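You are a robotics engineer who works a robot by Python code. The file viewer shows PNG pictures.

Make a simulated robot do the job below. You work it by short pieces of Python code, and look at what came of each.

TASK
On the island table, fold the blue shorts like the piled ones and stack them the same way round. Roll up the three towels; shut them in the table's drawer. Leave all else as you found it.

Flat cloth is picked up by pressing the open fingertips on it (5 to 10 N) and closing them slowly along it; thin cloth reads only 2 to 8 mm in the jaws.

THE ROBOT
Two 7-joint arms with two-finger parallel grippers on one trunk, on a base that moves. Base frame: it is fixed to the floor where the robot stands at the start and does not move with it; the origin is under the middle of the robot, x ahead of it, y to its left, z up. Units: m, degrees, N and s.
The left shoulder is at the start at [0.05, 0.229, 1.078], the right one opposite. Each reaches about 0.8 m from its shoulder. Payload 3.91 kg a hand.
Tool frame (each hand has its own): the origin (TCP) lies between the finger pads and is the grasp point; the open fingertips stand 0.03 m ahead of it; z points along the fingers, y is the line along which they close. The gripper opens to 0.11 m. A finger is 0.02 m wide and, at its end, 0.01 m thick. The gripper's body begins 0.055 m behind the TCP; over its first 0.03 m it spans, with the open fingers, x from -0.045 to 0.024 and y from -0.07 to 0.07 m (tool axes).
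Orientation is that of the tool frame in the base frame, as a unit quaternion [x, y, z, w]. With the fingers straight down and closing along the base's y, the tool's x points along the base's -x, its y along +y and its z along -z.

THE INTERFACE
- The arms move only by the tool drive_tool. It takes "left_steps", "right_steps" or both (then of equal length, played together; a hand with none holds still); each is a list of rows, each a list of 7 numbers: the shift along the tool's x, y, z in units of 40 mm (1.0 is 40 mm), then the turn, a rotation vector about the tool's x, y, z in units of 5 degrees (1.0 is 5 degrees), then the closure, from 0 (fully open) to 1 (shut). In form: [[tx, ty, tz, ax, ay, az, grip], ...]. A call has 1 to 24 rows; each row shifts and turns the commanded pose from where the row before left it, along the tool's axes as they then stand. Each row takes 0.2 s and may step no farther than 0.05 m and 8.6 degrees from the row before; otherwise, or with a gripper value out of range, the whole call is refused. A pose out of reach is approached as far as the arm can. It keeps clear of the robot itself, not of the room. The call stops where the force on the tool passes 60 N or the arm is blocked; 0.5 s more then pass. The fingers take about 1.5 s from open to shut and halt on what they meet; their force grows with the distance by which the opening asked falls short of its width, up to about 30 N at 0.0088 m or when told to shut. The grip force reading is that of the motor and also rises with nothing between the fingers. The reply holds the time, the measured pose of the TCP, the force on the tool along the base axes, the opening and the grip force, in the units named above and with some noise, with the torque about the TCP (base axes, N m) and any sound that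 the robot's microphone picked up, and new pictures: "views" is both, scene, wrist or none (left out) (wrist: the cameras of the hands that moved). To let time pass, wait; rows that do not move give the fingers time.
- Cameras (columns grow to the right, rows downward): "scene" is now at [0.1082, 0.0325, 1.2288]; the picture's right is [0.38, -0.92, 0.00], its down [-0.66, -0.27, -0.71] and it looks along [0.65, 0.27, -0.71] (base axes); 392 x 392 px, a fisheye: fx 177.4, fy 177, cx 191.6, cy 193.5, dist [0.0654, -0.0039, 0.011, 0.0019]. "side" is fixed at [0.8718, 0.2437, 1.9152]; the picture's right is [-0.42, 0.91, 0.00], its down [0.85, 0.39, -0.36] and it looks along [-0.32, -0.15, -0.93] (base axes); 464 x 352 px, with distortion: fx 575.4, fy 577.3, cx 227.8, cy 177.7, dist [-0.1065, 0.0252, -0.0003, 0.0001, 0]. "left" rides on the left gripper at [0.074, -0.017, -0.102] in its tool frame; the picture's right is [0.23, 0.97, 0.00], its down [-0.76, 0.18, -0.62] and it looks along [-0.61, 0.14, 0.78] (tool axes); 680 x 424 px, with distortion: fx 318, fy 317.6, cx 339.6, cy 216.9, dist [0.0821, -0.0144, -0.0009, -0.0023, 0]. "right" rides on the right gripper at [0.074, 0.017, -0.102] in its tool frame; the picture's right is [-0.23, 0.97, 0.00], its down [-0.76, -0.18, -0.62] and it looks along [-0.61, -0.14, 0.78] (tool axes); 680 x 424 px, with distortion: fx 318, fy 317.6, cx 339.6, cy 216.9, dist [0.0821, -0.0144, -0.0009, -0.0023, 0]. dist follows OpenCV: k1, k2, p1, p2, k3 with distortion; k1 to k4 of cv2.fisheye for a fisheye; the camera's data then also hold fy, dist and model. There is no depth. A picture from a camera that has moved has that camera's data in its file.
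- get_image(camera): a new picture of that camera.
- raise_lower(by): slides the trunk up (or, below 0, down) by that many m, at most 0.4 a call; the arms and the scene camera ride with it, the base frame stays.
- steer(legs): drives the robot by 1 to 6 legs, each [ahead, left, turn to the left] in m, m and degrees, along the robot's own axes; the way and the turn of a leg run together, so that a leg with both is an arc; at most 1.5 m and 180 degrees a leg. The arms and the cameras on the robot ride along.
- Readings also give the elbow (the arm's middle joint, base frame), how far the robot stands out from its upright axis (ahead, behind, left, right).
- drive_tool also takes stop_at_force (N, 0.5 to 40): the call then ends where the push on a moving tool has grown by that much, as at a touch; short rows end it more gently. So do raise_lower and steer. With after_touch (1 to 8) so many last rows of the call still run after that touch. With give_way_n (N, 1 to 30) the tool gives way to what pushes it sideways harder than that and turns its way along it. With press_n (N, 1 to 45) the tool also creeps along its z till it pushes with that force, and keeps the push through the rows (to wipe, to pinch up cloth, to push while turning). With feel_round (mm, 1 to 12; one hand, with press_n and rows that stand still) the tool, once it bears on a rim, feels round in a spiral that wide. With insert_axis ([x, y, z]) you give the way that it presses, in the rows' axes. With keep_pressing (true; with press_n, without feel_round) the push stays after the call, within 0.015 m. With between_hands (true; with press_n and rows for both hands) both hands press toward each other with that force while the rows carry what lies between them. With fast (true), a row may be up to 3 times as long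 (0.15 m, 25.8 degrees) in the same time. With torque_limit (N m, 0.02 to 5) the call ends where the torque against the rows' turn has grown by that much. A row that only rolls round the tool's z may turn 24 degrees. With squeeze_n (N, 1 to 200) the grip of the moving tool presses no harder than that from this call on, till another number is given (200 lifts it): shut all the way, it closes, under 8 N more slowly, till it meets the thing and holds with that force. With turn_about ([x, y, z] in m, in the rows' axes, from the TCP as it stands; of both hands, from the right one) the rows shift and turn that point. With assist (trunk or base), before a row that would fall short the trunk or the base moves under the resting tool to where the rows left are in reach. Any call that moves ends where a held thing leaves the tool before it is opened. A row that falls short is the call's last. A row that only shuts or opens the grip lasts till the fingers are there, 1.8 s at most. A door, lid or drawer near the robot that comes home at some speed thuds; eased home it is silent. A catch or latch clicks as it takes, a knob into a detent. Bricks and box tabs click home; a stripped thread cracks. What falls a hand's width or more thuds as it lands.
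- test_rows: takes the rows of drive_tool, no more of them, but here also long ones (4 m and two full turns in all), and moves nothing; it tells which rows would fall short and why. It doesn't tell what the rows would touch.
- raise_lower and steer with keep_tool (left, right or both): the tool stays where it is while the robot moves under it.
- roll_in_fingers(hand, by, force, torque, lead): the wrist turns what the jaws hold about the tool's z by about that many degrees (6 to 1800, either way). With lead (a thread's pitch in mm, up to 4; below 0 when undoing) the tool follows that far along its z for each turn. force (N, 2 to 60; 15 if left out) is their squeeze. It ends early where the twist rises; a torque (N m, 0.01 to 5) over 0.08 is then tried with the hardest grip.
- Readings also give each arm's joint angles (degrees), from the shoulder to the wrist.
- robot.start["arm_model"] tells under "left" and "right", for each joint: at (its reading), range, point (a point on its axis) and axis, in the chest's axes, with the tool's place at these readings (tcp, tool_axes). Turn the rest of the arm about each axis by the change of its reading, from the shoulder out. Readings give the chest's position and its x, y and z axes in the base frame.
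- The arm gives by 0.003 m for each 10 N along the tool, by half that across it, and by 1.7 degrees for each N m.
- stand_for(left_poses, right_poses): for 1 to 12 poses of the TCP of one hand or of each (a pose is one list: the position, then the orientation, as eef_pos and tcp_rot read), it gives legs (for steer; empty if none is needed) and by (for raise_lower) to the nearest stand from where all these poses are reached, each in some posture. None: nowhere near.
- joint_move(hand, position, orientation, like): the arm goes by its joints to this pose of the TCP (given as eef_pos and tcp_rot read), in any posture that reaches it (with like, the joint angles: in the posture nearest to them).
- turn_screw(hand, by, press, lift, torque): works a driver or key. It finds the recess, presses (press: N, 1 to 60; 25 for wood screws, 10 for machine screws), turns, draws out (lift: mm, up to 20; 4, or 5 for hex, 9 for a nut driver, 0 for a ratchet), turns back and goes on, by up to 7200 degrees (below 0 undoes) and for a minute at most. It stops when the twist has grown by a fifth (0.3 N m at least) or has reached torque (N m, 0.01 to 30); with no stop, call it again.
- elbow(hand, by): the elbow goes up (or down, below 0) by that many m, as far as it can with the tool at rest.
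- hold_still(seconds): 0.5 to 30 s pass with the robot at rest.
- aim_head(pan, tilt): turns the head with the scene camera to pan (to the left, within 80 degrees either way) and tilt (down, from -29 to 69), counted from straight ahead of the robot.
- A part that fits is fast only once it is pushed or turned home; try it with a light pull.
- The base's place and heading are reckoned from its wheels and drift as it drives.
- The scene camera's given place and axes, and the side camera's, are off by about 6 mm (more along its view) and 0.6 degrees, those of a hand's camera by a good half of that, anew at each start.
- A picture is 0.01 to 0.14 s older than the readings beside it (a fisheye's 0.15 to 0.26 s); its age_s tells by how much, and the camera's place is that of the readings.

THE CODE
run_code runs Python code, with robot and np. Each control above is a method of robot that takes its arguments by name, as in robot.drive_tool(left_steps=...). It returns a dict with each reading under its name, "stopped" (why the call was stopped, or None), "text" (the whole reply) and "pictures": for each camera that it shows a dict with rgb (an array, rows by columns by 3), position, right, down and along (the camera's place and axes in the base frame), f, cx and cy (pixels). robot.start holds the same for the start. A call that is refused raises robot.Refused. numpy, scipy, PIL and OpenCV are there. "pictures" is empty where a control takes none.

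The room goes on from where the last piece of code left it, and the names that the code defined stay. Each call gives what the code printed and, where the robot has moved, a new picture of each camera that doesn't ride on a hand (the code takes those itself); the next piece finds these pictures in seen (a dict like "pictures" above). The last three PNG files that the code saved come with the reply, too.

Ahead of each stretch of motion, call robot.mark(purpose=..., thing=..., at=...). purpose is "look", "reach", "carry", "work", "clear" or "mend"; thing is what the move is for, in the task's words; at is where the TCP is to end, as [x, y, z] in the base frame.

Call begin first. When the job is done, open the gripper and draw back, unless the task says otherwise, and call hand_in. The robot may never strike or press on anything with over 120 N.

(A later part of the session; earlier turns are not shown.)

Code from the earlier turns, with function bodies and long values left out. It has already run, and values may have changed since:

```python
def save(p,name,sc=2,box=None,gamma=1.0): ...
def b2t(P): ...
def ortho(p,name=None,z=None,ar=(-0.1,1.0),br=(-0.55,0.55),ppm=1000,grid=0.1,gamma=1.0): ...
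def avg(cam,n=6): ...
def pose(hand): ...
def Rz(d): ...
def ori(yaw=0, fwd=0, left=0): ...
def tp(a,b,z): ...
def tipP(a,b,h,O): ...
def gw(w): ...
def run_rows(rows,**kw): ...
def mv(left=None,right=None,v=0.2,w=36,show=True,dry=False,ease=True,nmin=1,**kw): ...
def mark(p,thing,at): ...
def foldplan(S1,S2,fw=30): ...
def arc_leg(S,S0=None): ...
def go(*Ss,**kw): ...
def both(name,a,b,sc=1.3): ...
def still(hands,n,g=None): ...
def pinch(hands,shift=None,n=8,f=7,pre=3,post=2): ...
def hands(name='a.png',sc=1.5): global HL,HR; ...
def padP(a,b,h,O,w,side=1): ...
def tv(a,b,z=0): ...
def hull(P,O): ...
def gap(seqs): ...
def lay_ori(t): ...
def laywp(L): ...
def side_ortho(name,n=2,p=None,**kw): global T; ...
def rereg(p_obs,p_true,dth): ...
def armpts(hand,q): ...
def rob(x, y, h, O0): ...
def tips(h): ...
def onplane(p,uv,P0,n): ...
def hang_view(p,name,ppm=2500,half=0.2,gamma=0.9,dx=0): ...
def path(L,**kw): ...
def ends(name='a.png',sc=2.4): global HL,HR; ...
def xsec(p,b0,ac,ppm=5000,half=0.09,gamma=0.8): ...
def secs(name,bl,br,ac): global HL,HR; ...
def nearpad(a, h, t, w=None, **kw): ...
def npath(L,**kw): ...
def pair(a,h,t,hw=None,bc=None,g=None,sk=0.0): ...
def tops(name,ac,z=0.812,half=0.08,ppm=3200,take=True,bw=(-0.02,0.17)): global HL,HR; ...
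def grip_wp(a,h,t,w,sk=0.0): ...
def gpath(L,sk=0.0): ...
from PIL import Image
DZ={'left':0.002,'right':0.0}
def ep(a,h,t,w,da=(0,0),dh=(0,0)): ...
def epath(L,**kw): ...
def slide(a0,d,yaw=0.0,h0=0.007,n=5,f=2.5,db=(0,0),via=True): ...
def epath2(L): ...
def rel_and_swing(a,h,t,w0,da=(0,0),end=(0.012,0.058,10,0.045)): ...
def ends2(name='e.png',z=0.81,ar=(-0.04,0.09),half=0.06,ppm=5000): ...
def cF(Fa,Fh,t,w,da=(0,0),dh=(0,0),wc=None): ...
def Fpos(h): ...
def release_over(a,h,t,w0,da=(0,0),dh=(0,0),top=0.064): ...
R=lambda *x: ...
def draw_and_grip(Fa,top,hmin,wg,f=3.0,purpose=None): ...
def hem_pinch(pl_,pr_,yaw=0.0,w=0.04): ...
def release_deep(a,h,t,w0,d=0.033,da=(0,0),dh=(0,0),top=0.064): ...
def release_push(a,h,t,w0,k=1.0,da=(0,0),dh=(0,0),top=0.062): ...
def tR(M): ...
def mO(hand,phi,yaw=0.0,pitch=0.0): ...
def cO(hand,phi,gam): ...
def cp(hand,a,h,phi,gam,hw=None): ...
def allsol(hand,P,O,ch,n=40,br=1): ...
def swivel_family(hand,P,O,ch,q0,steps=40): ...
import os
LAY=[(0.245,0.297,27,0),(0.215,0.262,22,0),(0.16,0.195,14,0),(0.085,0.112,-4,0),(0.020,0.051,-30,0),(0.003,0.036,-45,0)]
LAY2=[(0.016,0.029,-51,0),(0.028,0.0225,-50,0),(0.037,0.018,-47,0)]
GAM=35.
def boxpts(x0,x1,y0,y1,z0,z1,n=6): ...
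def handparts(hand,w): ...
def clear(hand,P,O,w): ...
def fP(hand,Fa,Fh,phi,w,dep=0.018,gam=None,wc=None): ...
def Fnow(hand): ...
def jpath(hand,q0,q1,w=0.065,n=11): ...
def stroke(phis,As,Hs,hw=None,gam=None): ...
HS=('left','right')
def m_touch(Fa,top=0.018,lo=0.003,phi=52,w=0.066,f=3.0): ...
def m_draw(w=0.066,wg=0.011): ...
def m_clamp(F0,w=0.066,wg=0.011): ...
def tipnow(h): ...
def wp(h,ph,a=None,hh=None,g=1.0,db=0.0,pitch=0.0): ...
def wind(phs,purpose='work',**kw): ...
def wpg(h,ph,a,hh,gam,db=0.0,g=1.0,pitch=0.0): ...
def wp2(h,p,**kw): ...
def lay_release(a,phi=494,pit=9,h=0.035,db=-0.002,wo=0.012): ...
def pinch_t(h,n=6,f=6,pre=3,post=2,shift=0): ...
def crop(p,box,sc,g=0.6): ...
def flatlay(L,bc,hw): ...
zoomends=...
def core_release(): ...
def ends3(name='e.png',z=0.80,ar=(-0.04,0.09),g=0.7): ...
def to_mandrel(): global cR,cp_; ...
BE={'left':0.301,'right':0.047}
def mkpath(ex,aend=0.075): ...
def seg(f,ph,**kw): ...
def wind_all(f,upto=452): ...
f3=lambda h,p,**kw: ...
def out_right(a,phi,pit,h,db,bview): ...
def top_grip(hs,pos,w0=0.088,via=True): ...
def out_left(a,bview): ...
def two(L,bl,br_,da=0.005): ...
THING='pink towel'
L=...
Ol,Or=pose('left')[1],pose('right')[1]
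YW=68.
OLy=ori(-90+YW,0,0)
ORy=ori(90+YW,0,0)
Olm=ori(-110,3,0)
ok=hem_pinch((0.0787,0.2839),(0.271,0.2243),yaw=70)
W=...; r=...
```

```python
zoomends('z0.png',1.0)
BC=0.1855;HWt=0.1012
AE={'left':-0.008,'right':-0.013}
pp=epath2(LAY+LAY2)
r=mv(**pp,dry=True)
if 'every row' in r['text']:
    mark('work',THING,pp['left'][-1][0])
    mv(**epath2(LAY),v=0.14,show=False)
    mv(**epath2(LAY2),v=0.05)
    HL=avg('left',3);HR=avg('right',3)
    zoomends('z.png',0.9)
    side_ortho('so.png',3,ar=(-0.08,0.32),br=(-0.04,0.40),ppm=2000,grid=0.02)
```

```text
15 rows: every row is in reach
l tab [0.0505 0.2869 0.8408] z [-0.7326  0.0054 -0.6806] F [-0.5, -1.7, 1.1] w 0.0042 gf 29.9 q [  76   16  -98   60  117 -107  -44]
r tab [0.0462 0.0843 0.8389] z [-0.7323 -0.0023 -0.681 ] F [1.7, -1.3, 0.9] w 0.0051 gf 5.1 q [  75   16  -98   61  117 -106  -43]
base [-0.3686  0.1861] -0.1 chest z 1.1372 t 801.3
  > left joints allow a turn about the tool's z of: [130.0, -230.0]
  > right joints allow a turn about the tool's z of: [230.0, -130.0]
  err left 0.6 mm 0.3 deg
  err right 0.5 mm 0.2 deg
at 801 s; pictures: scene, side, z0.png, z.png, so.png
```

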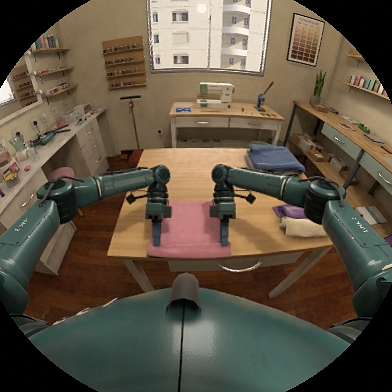

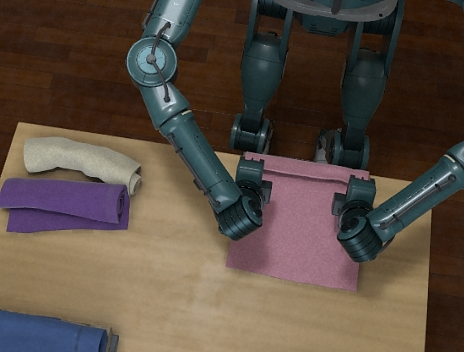

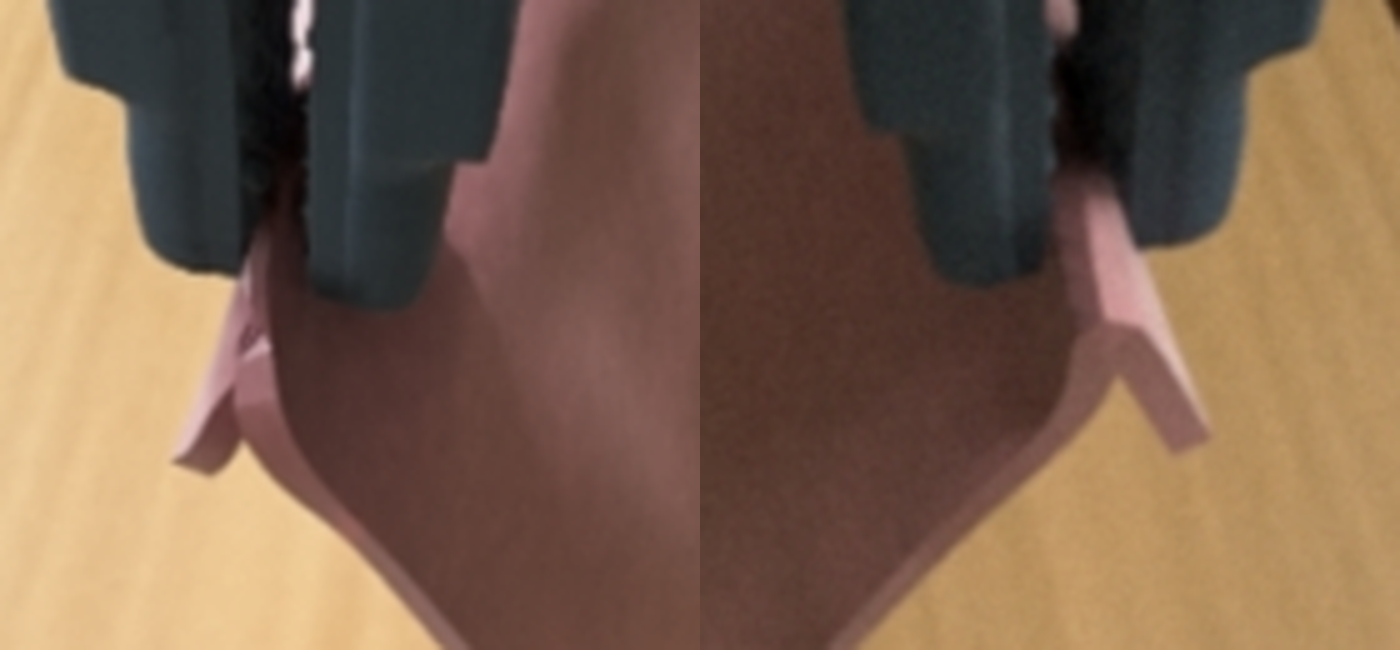

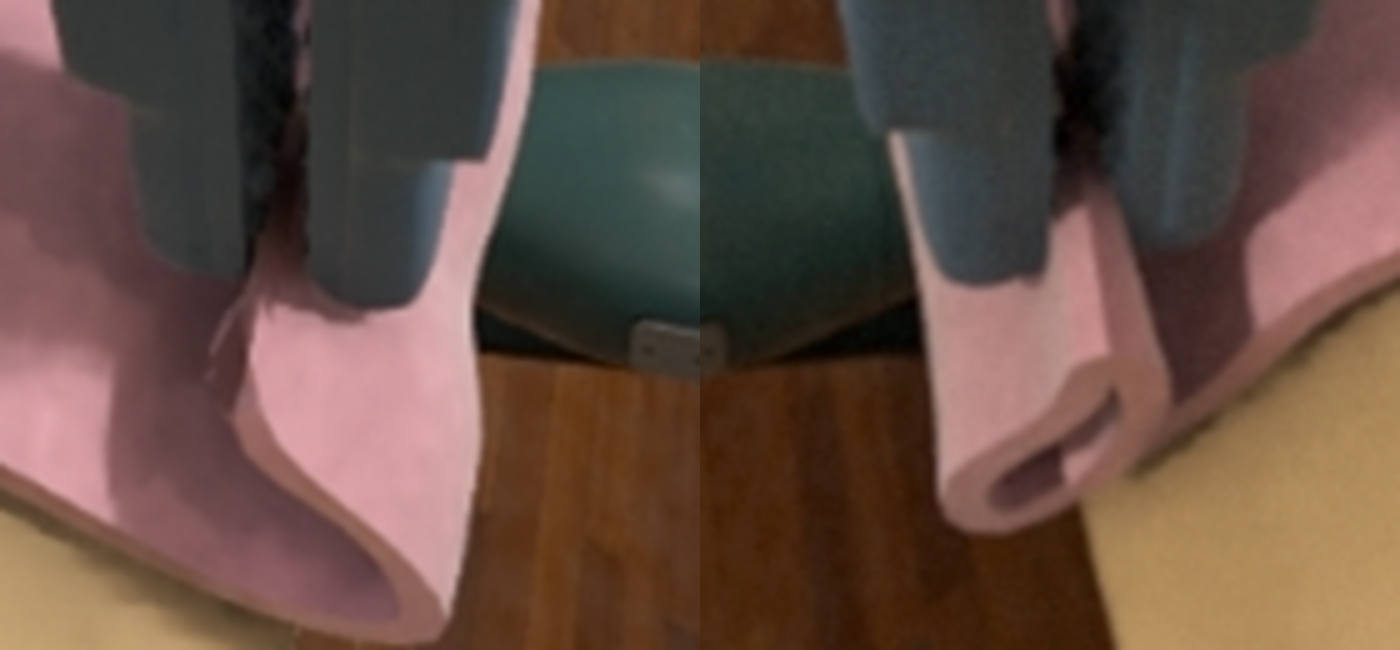

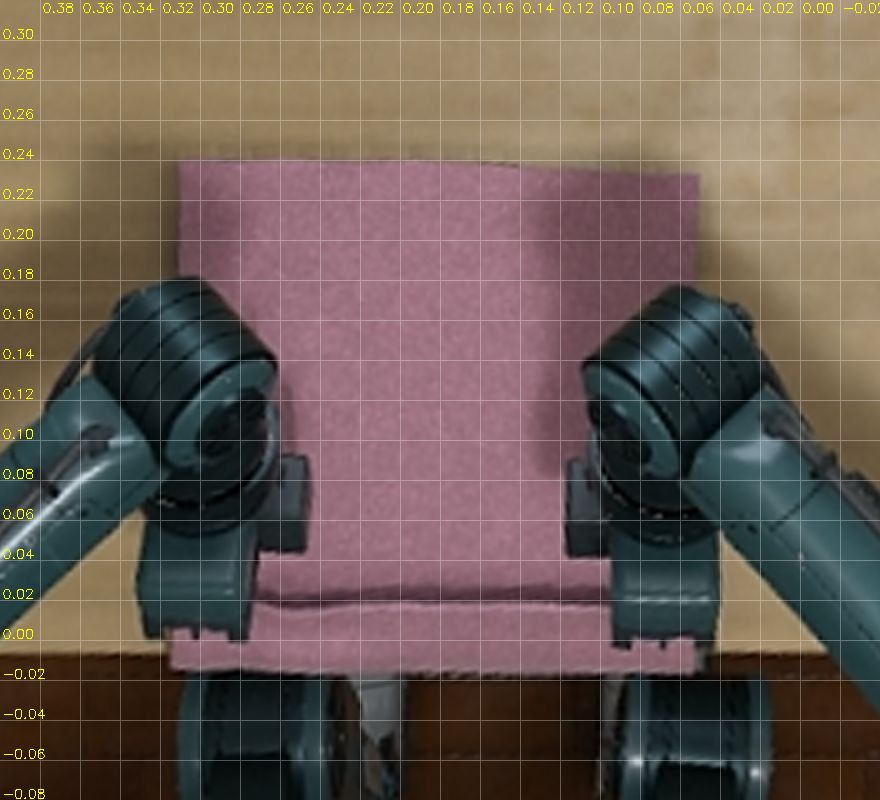

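```python
print(AE,BE,GAM,BC,HWt)
hands('a.png',1.2)
ends3('e.png',z=0.80,ar=(-0.04,0.09))
```

```text
{'left': -0.008, 'right': -0.013} {'left': 0.301, 'right': 0.047} 35.0 0.1855 0.1012
at 801 s; pictures: a.png, e.png
```

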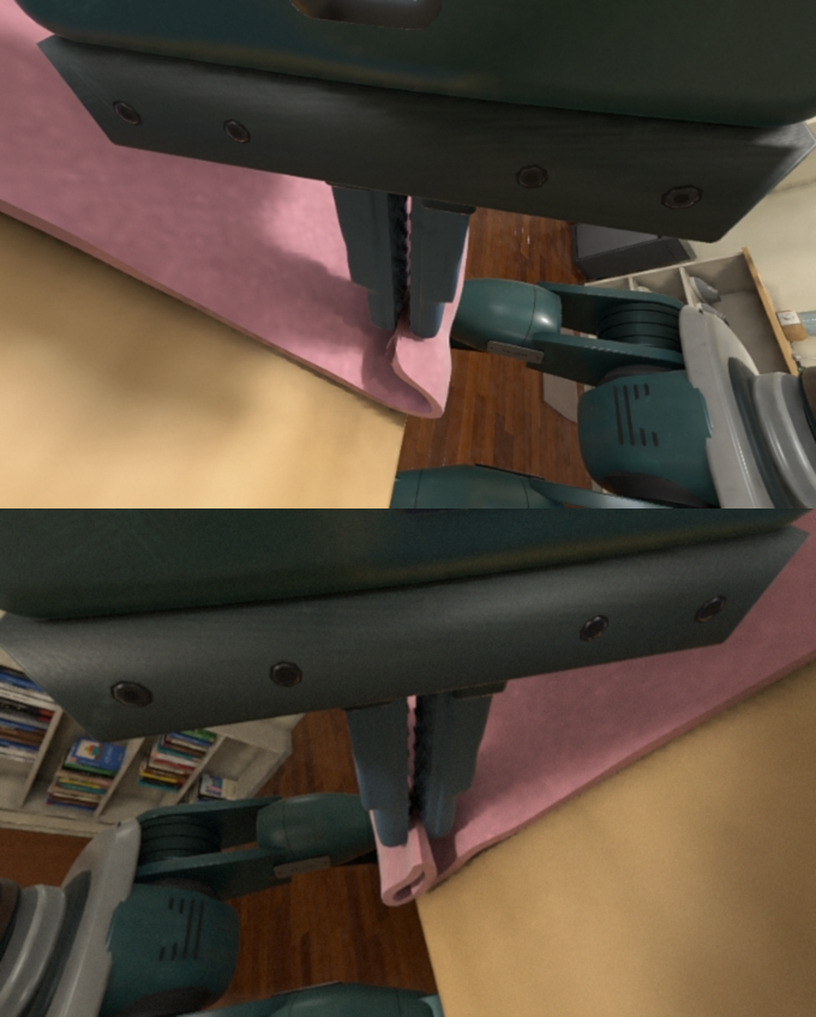

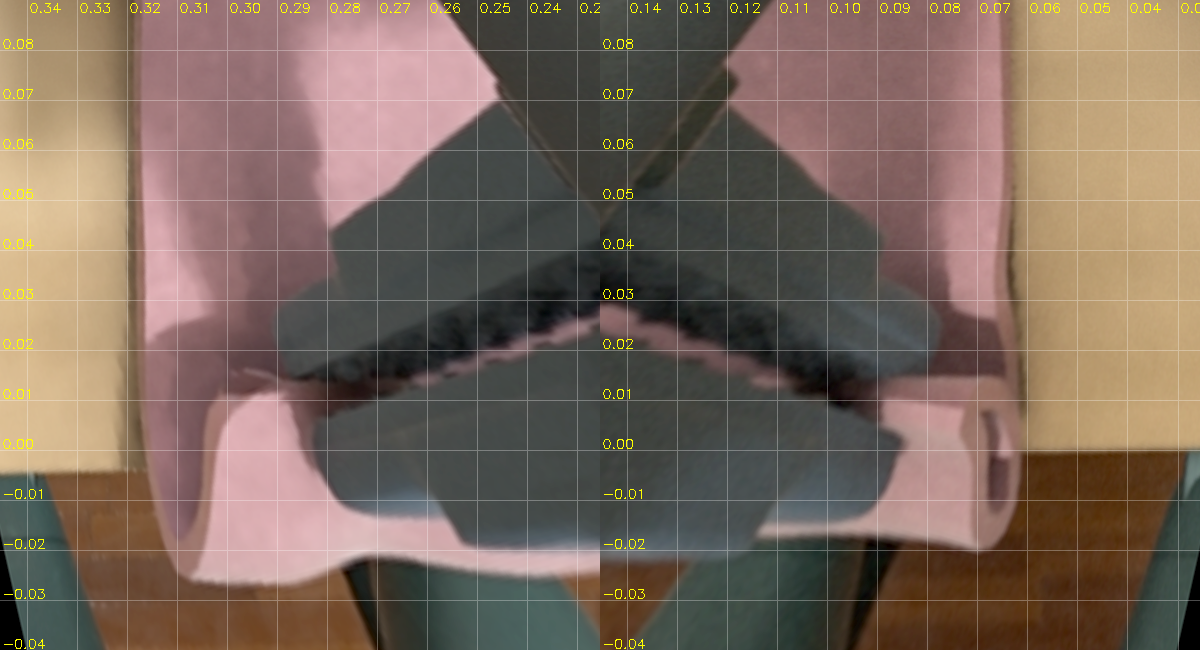

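```python
pl=avg('left',4); pr=avg('right',4)
def z180(p,box,sc,g=0.6):
    im=np.clip(p['rgb'].astype(float)/255,0,1)**g*255
    im=Image.fromarray(im.astype(np.uint8)).rotate(180).crop(box)
    return im.resize((im.width*sc,im.height*sc),Image.BICUBIC)
A_=z180(pl,(280,230,420,370),5); B_=z180(pr,(280,220,420,360),5)
Image.fromarray(np.hstack([np.array(A_),np.array(B_)])).save('a.png')
print([np.round(tipnow(h),4) for h in HS])
```

```text
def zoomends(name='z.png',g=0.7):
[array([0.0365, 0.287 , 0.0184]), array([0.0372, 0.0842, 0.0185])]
at 801 s; pictures: a.png
```

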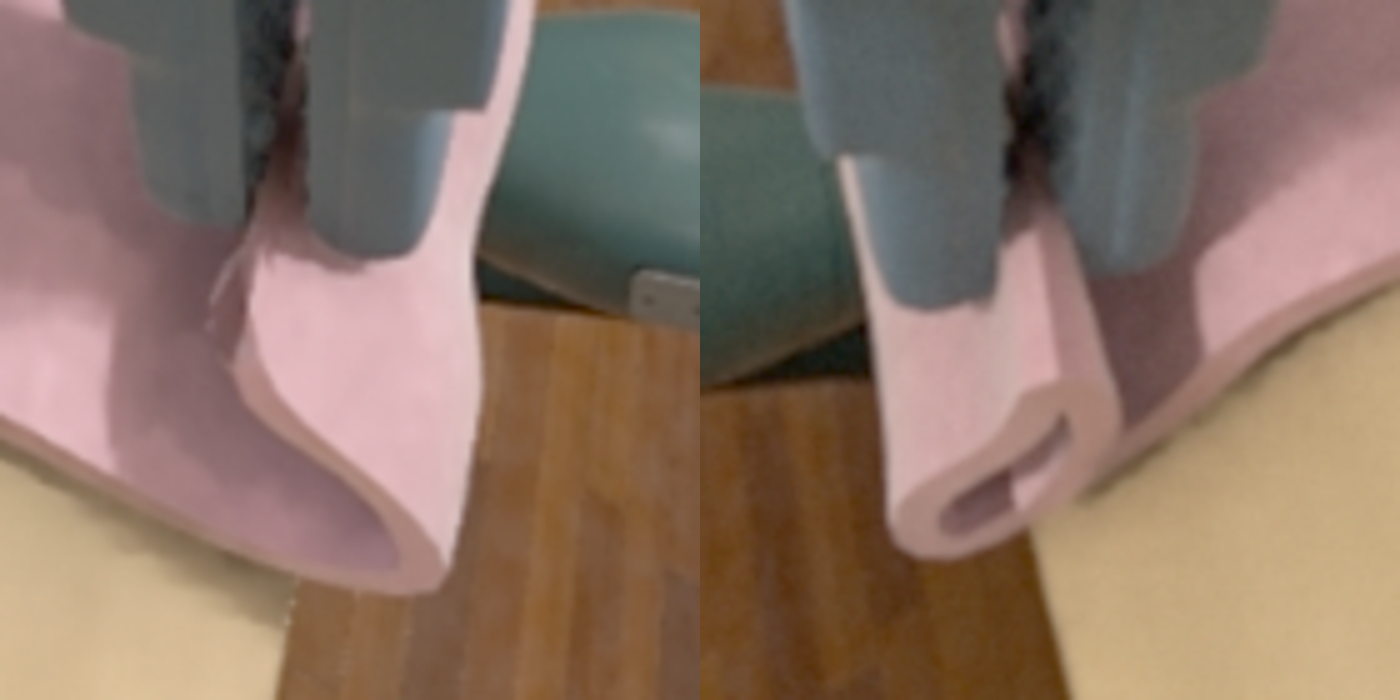

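```python
AE={'left':0.001,'right':-0.004}
mark('work',THING,ep(0.037,0.018,-47,0)[0][0])
mv(**epath2([(0.037,0.0175,-47,0)]),v=0.03,nmin=2)
hands('a.png',1.0); zoomends('z.png',0.6)
side_ortho('s.png',n=3,z=0.80,ar=(-0.05,0.28),br=(0.0,0.38),ppm=2500,grid=0.02)
```

```text
l tab [0.06   0.2867 0.8401] z [-0.7276  0.0033 -0.686 ] F [-0.8, -1.6, 1.3] w 0.0042 gf 30.4 q [  76   15  -98   57  116 -108  -46]
r tab [0.0547 0.0844 0.8373] z [-0.7344 -0.0025 -0.6787] F [1.8, -1.0, 0.8] w 0.0051 gf 4.1 q [  75   14  -98   57  116 -107  -45]
base [-0.3686  0.1861] -0.1 chest z 1.1372 t 802.4
  > left joints allow a turn about the tool's z of: [130.0, -230.0]
  > right joints allow a turn about the tool's z of: [230.0, -130.0]
  err left 0.2 mm 0.4 deg
  err right 0.7 mm 0.3 deg
at 802 s; pictures: scene, side, a.png, z.png, s.png
```

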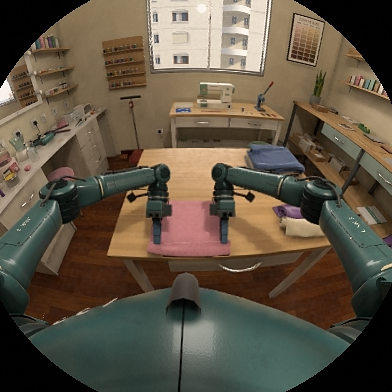

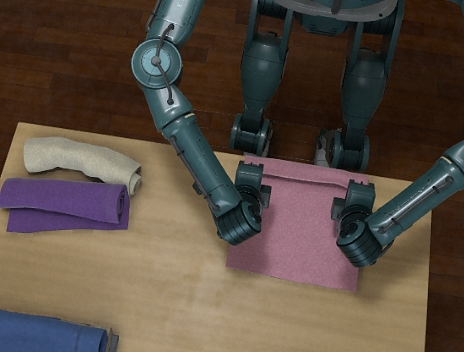

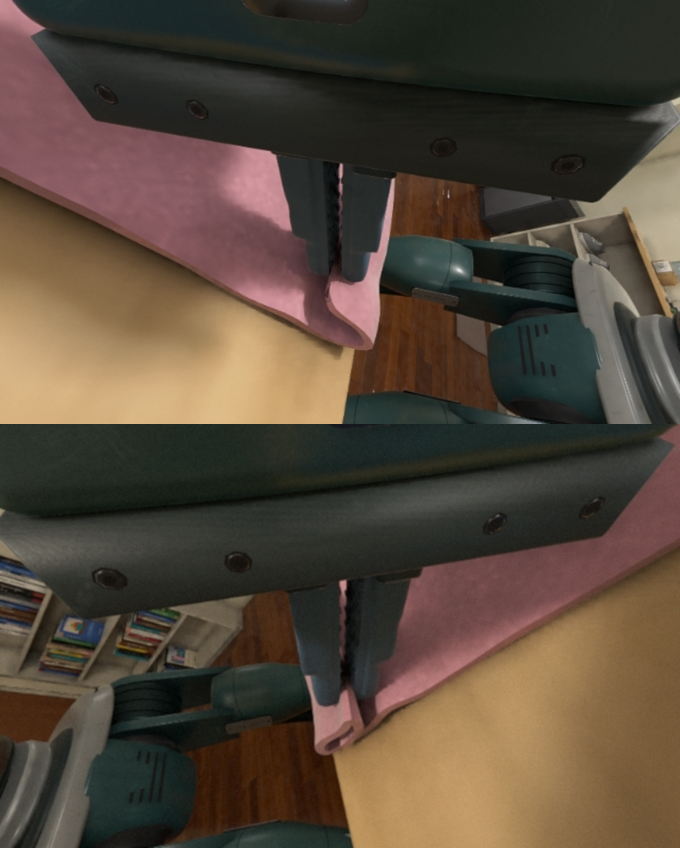

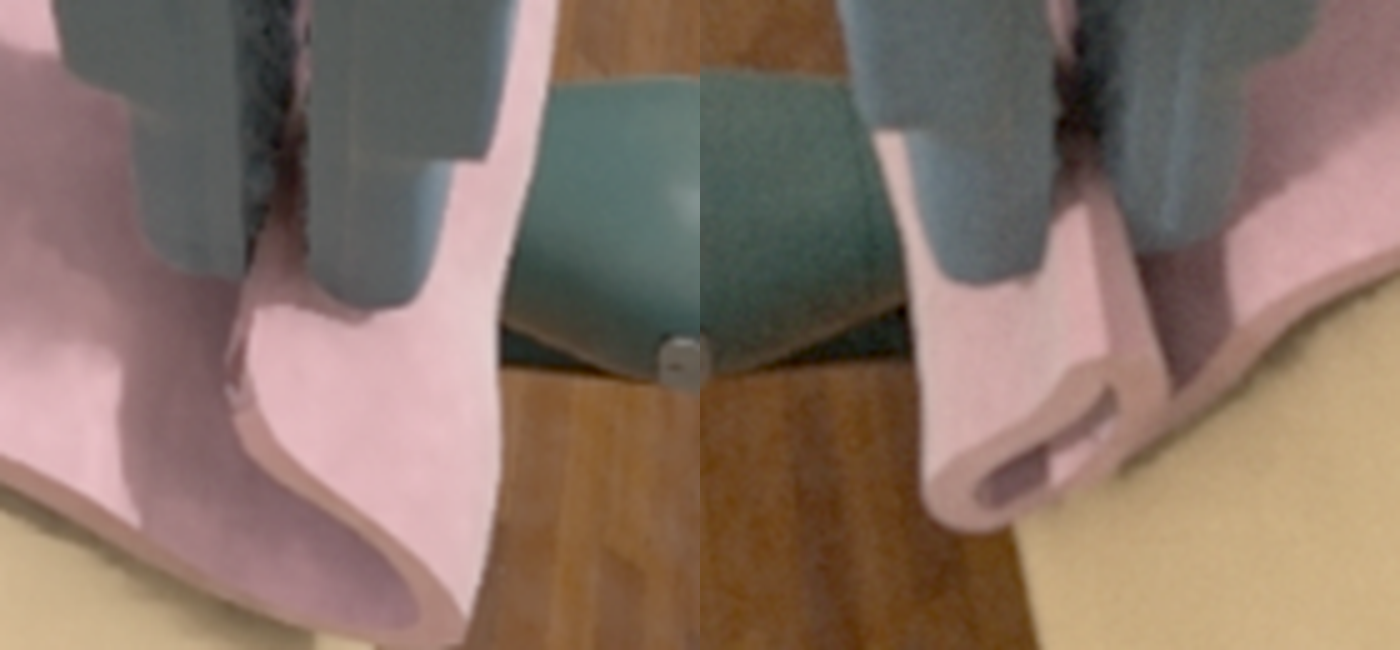

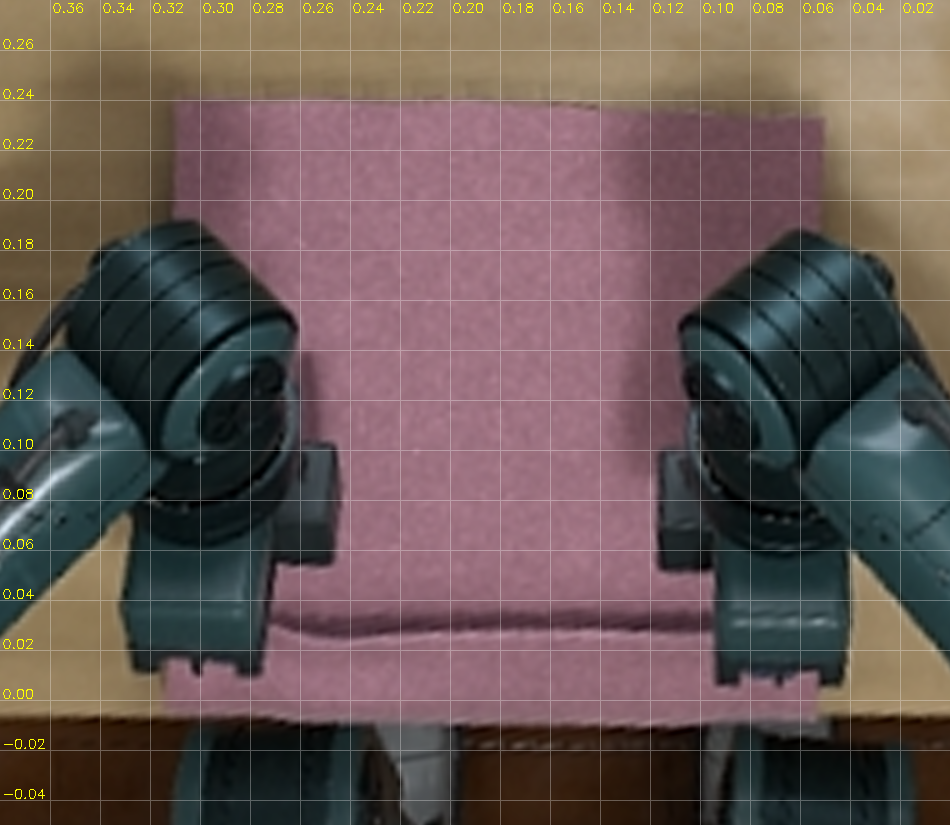

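```python
core_release()
hands('a.png',1.2)
ends3('e.png',z=0.805,ar=(-0.04,0.09))
```

```text
l tab [0.0266 0.2873 0.894 ] z [-0.0019  0.006  -1.    ] F [0.3, -0.6, 0.7] w 0.0662 gf 0.1 q [  90   35 -100  113   86  -81  -11]
r tab [0.021  0.0844 0.8919] z [ 0.0056 -0.0009 -1.    ] F [0.5, 0.1, -0.4] w 0.0662 gf 0.1 q [  89   34 -100  114   85  -81  -10]
base [-0.3686  0.1861] -0.1 chest z 1.1393 t 805.0
  > left joints allow a turn about the tool's z of: [160.0, -180.0]
  > right joints allow a turn about the tool's z of: [180.0, -160.0]
  err left 0.8 mm 0.4 deg
  err right 0.1 mm 0.4 deg
at 805 s; pictures: scene, side, a.png, e.png
```

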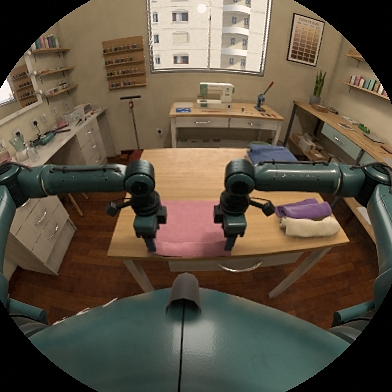

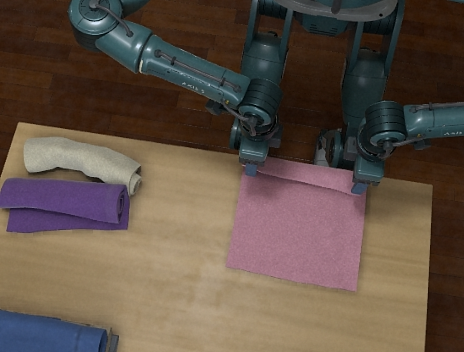

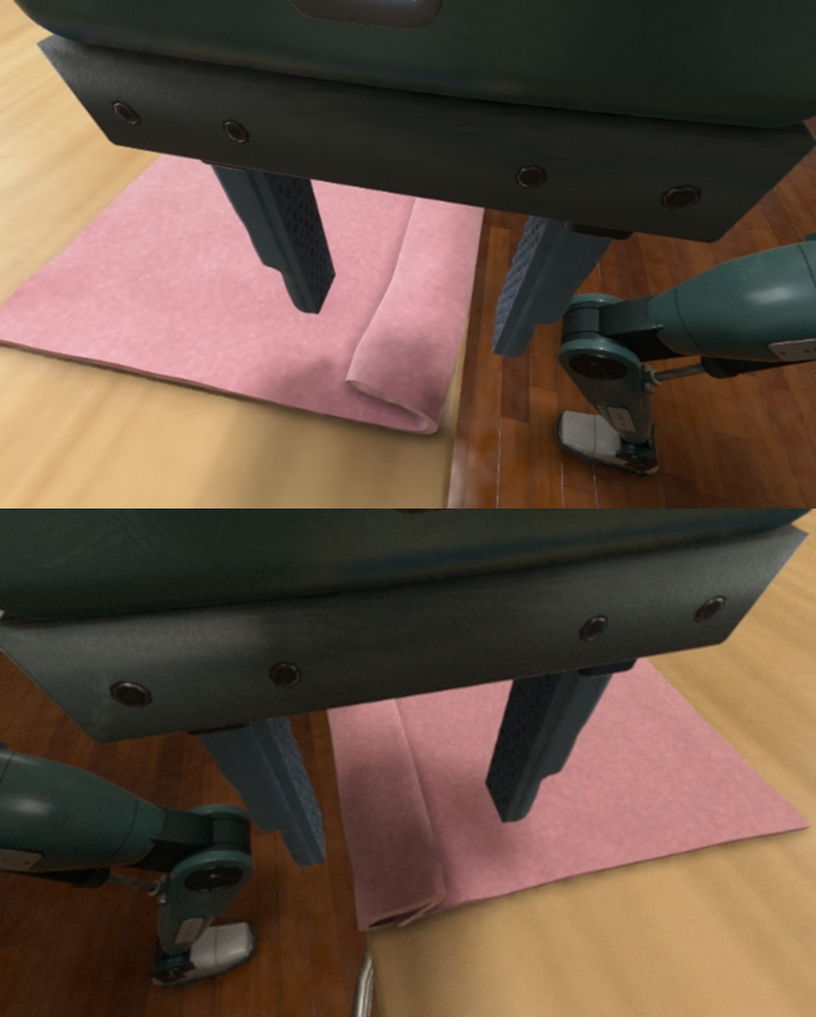

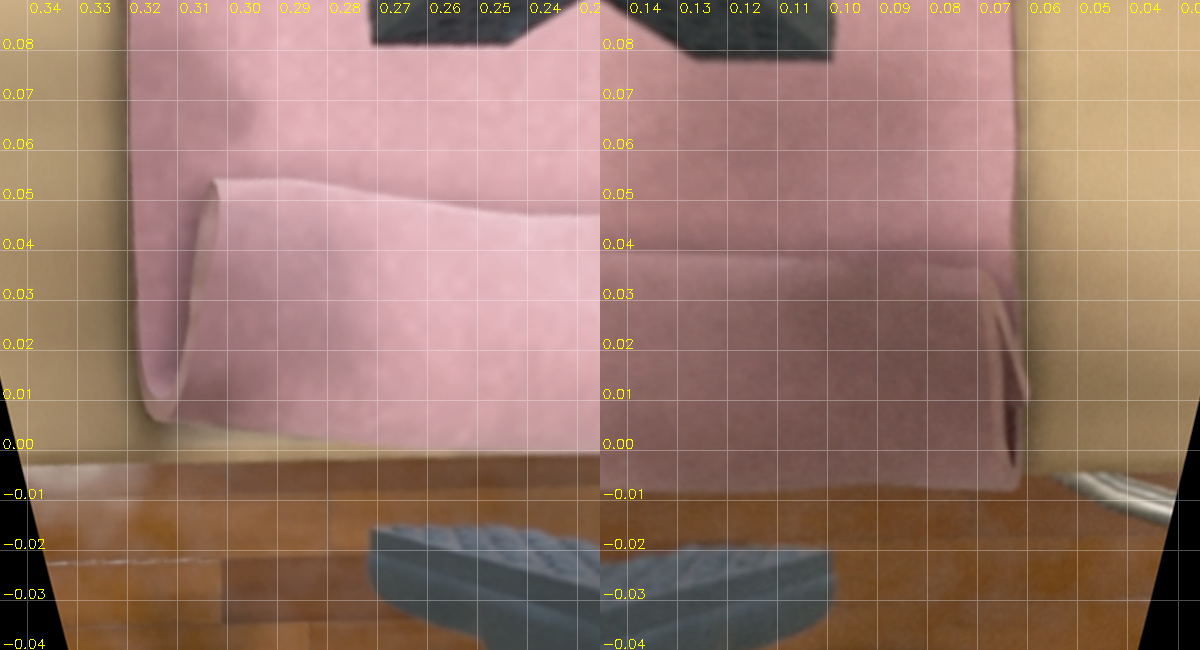

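```python
pl=avg('left',5); pr=avg('right',5)
A_=z180(pl,(260,250,400,390),5,1.0); B_=z180(pr,(270,250,410,390),5,0.6)
Image.fromarray(np.hstack([np.array(A_),np.array(B_)])).save('a.png')
side_ortho('s.png',n=4,z=0.80,ar=(-0.05,0.28),br=(0.0,0.38),ppm=2500,grid=0.02)
ps=avg('scene',4); save(ps,'c.png',8,(130,190,250,270))
```

```text
at 805 s; pictures: a.png, s.png, c.png
```

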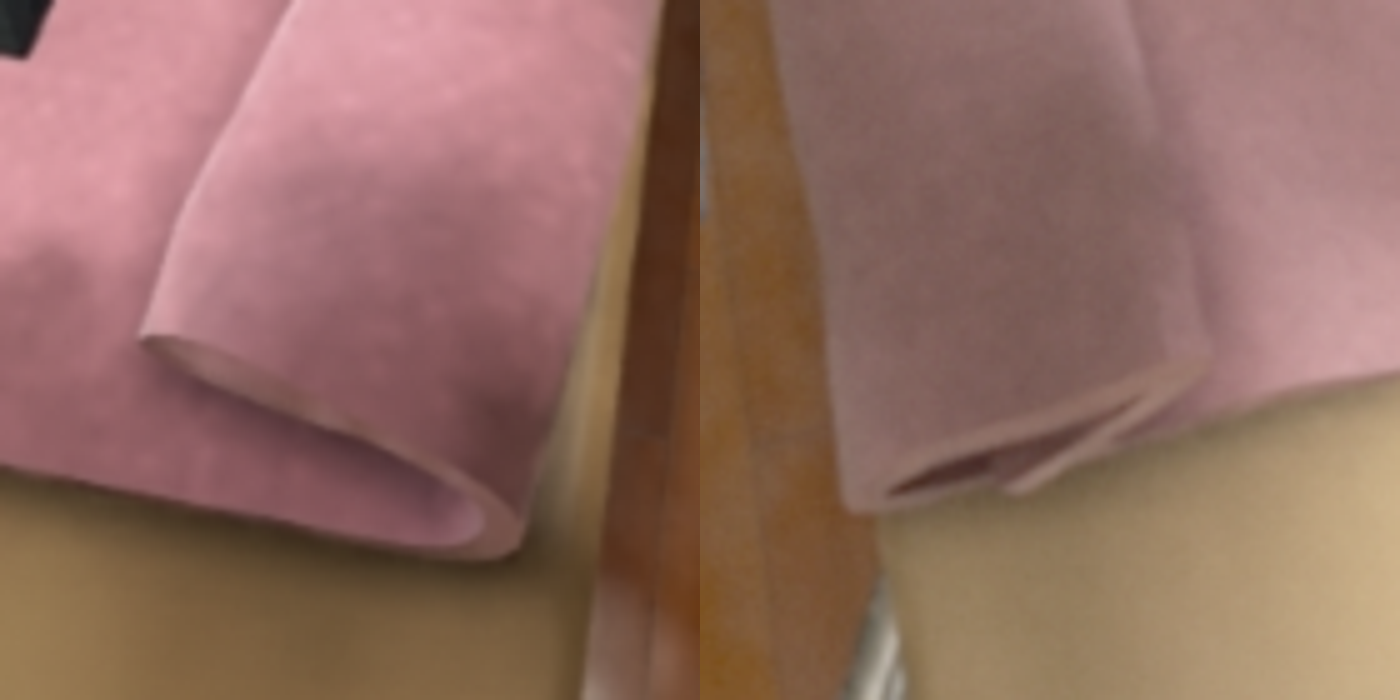

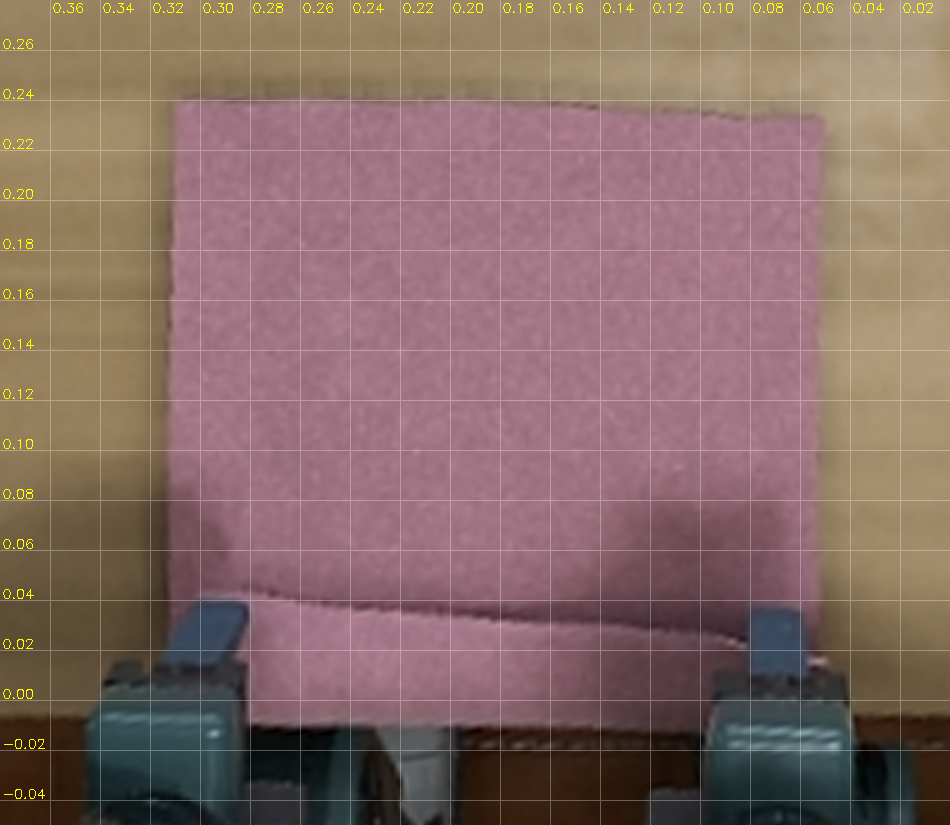

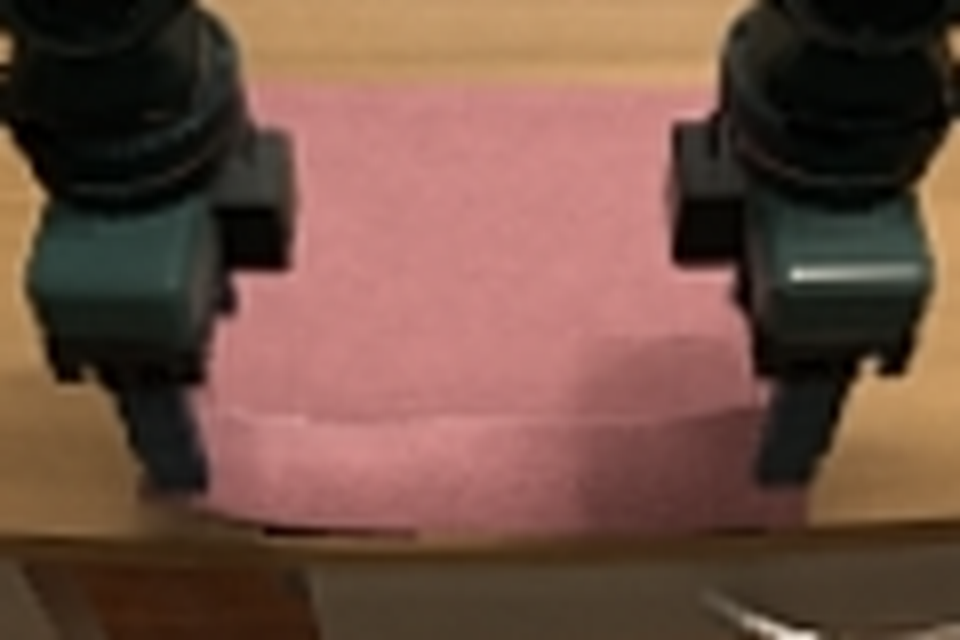

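```python
AE={'left':-0.002,'right':-0.004}; BE={'left':0.317,'right':0.061}
ok=to_mandrel(); print(ok)
if ok:
    hands('a.png',1.2)
    ends3('e.png',z=0.80,ar=(-0.04,0.09))
```

```text
left [-18.  47.  -5. 130. -94.  48. -95.] min clear 0.0475 b [-0.025  0.13 ]
right [-16.  46.  -7. 130. -97.  48. -93.] min clear 0.0475 b [-0.123  0.028]
l tab [-0.0277  0.3401  0.875 ] z [ 0.3699 -0.8195 -0.4376] F [0.4, -2.4, -0.3] w 0.0662 gf 0.2 q [-18  48  -5 130 -94  47 -95]
r tab [-0.0298  0.0377  0.8723] z [ 0.3701  0.8184 -0.4396] F [-0.2, 0.5, -1.1] w 0.0662 gf 0.0 q [-16  47  -8 130 -96  47 -93]
base [-0.3686  0.1861] -0.1 chest z 1.139 t 814.2
True
at 814 s; pictures: scene, side, a.png, e.png
```

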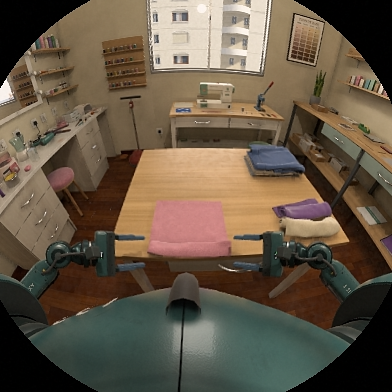

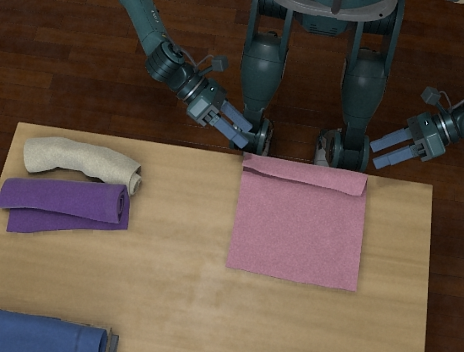

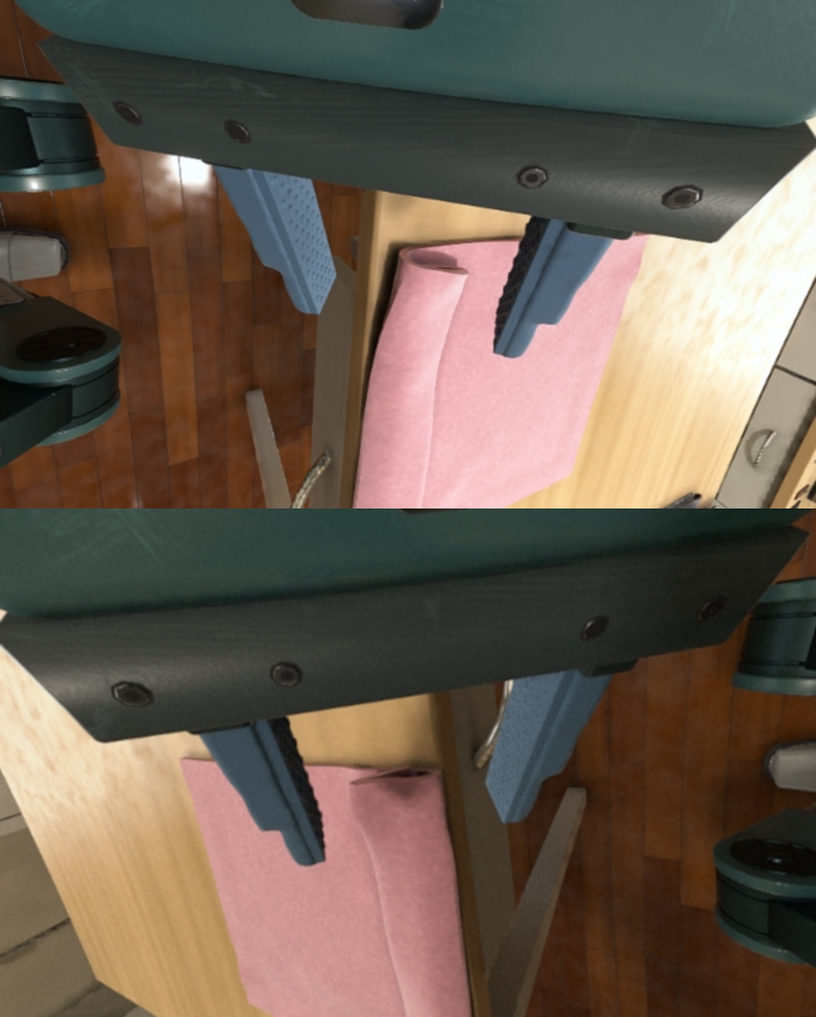

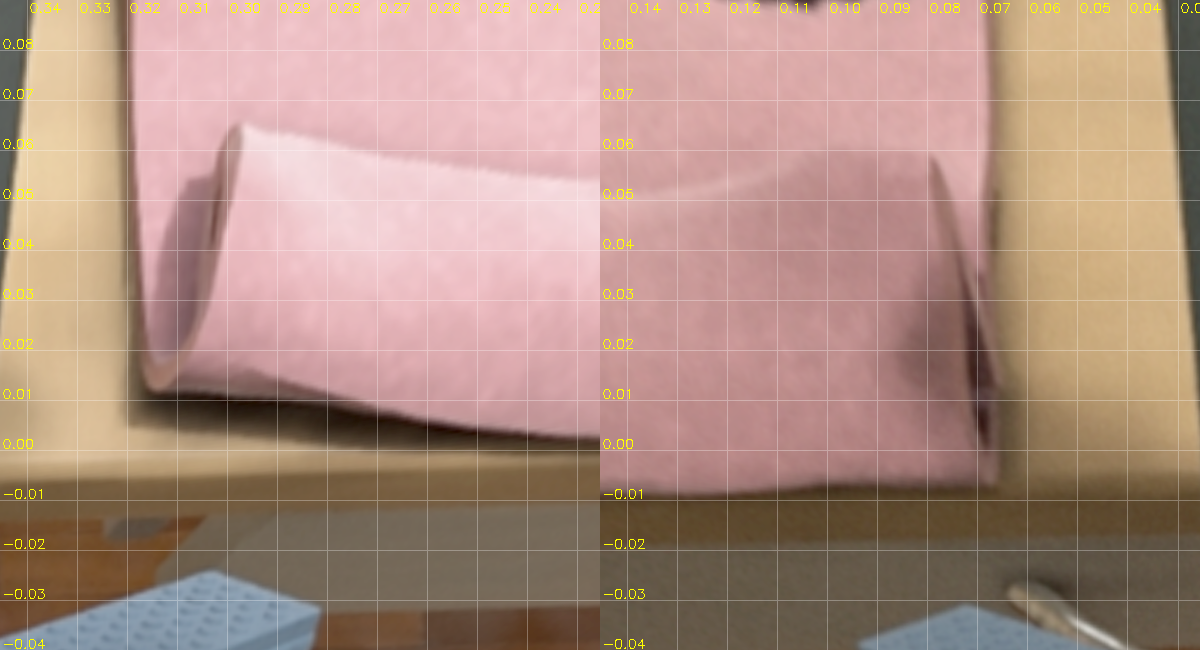

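```python
AE={'left':-0.005,'right':-0.007}; BE={'left':0.317,'right':0.065}
for Fa in (0.027,0.033,0.036,0.039):
    print(Fa,[clear(h,*fP(h,Fa,0.008,52,0.066)[:2],0.066) for h in HS])
```

```text
0.027 [{'up': 0.008, 'low': 0.025, 'body': 0.0101, 'back': 0.0229, 'cam': 0.1019}, {'up': 0.008, 'low': 0.025, 'body': 0.0101, 'back': 0.0229, 'cam': 0.1019}]
0.033 [{'up': 0.008, 'low': 0.019, 'body': 0.0064, 'back': 0.0192, 'cam': 0.0982}, {'up': 0.008, 'low': 0.019, 'body': 0.0064, 'back': 0.0192, 'cam': 0.0982}]
0.036 [{'up': 0.008, 'low': 0.016, 'body': 0.0057, 'back': 0.0175, 'cam': 0.0964}, {'up': 0.008, 'low': 0.016, 'body': 0.0057, 'back': 0.0175, 'cam': 0.0964}]
0.039 [{'up': 0.008, 'low': 0.013, 'body': 0.0028, 'back': 0.0155, 'cam': 0.0945}, {'up': 0.008, 'low': 0.013, 'body': 0.0028, 'back': 0.0155, 'cam': 0.0945}]
at 814 s; pictures: none, as the robot has not moved
```

```python
print([clear(h,*fP(h,0.037,0.008,54,0.066)[:2],0.066) for h in HS])
m_touch((0.037,0.027),top=0.018,phi=54)
hands('a.png',1.2)
ends3('e.png',z=0.805,ar=(-0.04,0.09))
```

```text
[{'up': 0.008, 'low': 0.0164, 'body': 0.0054, 'back': 0.0179, 'cam': 0.097}, {'up': 0.008, 'low': 0.0164, 'body': 0.0054, 'back': 0.0179, 'cam': 0.097}]
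[{'up': 0.008, 'low': 0.0164, 'body': 0.0054, 'back': 0.0179, 'cam': 0.097}, {'up': 0.008, 'low': 0.0264, 'body': 0.0109, 'back': 0.0238, 'cam': 0.1028}]
stopped in row 6 (right hand): the force on the tool changed by as much as was asked; the commanded pose now lies on the row's line, as far along as the tool got
stopped in row 1 (left hand): the force on the tool changed by as much as was asked; the commanded pose now lies on the row's line, as far along as the tool got
left F [0.0373 0.018  0.005 ] df [0.4 0.3 1.9]
right F [0.027  0.0183 0.0096] df [0.5 0.2 1.6]
at 819 s; pictures: scene, side, a.png, e.png
```

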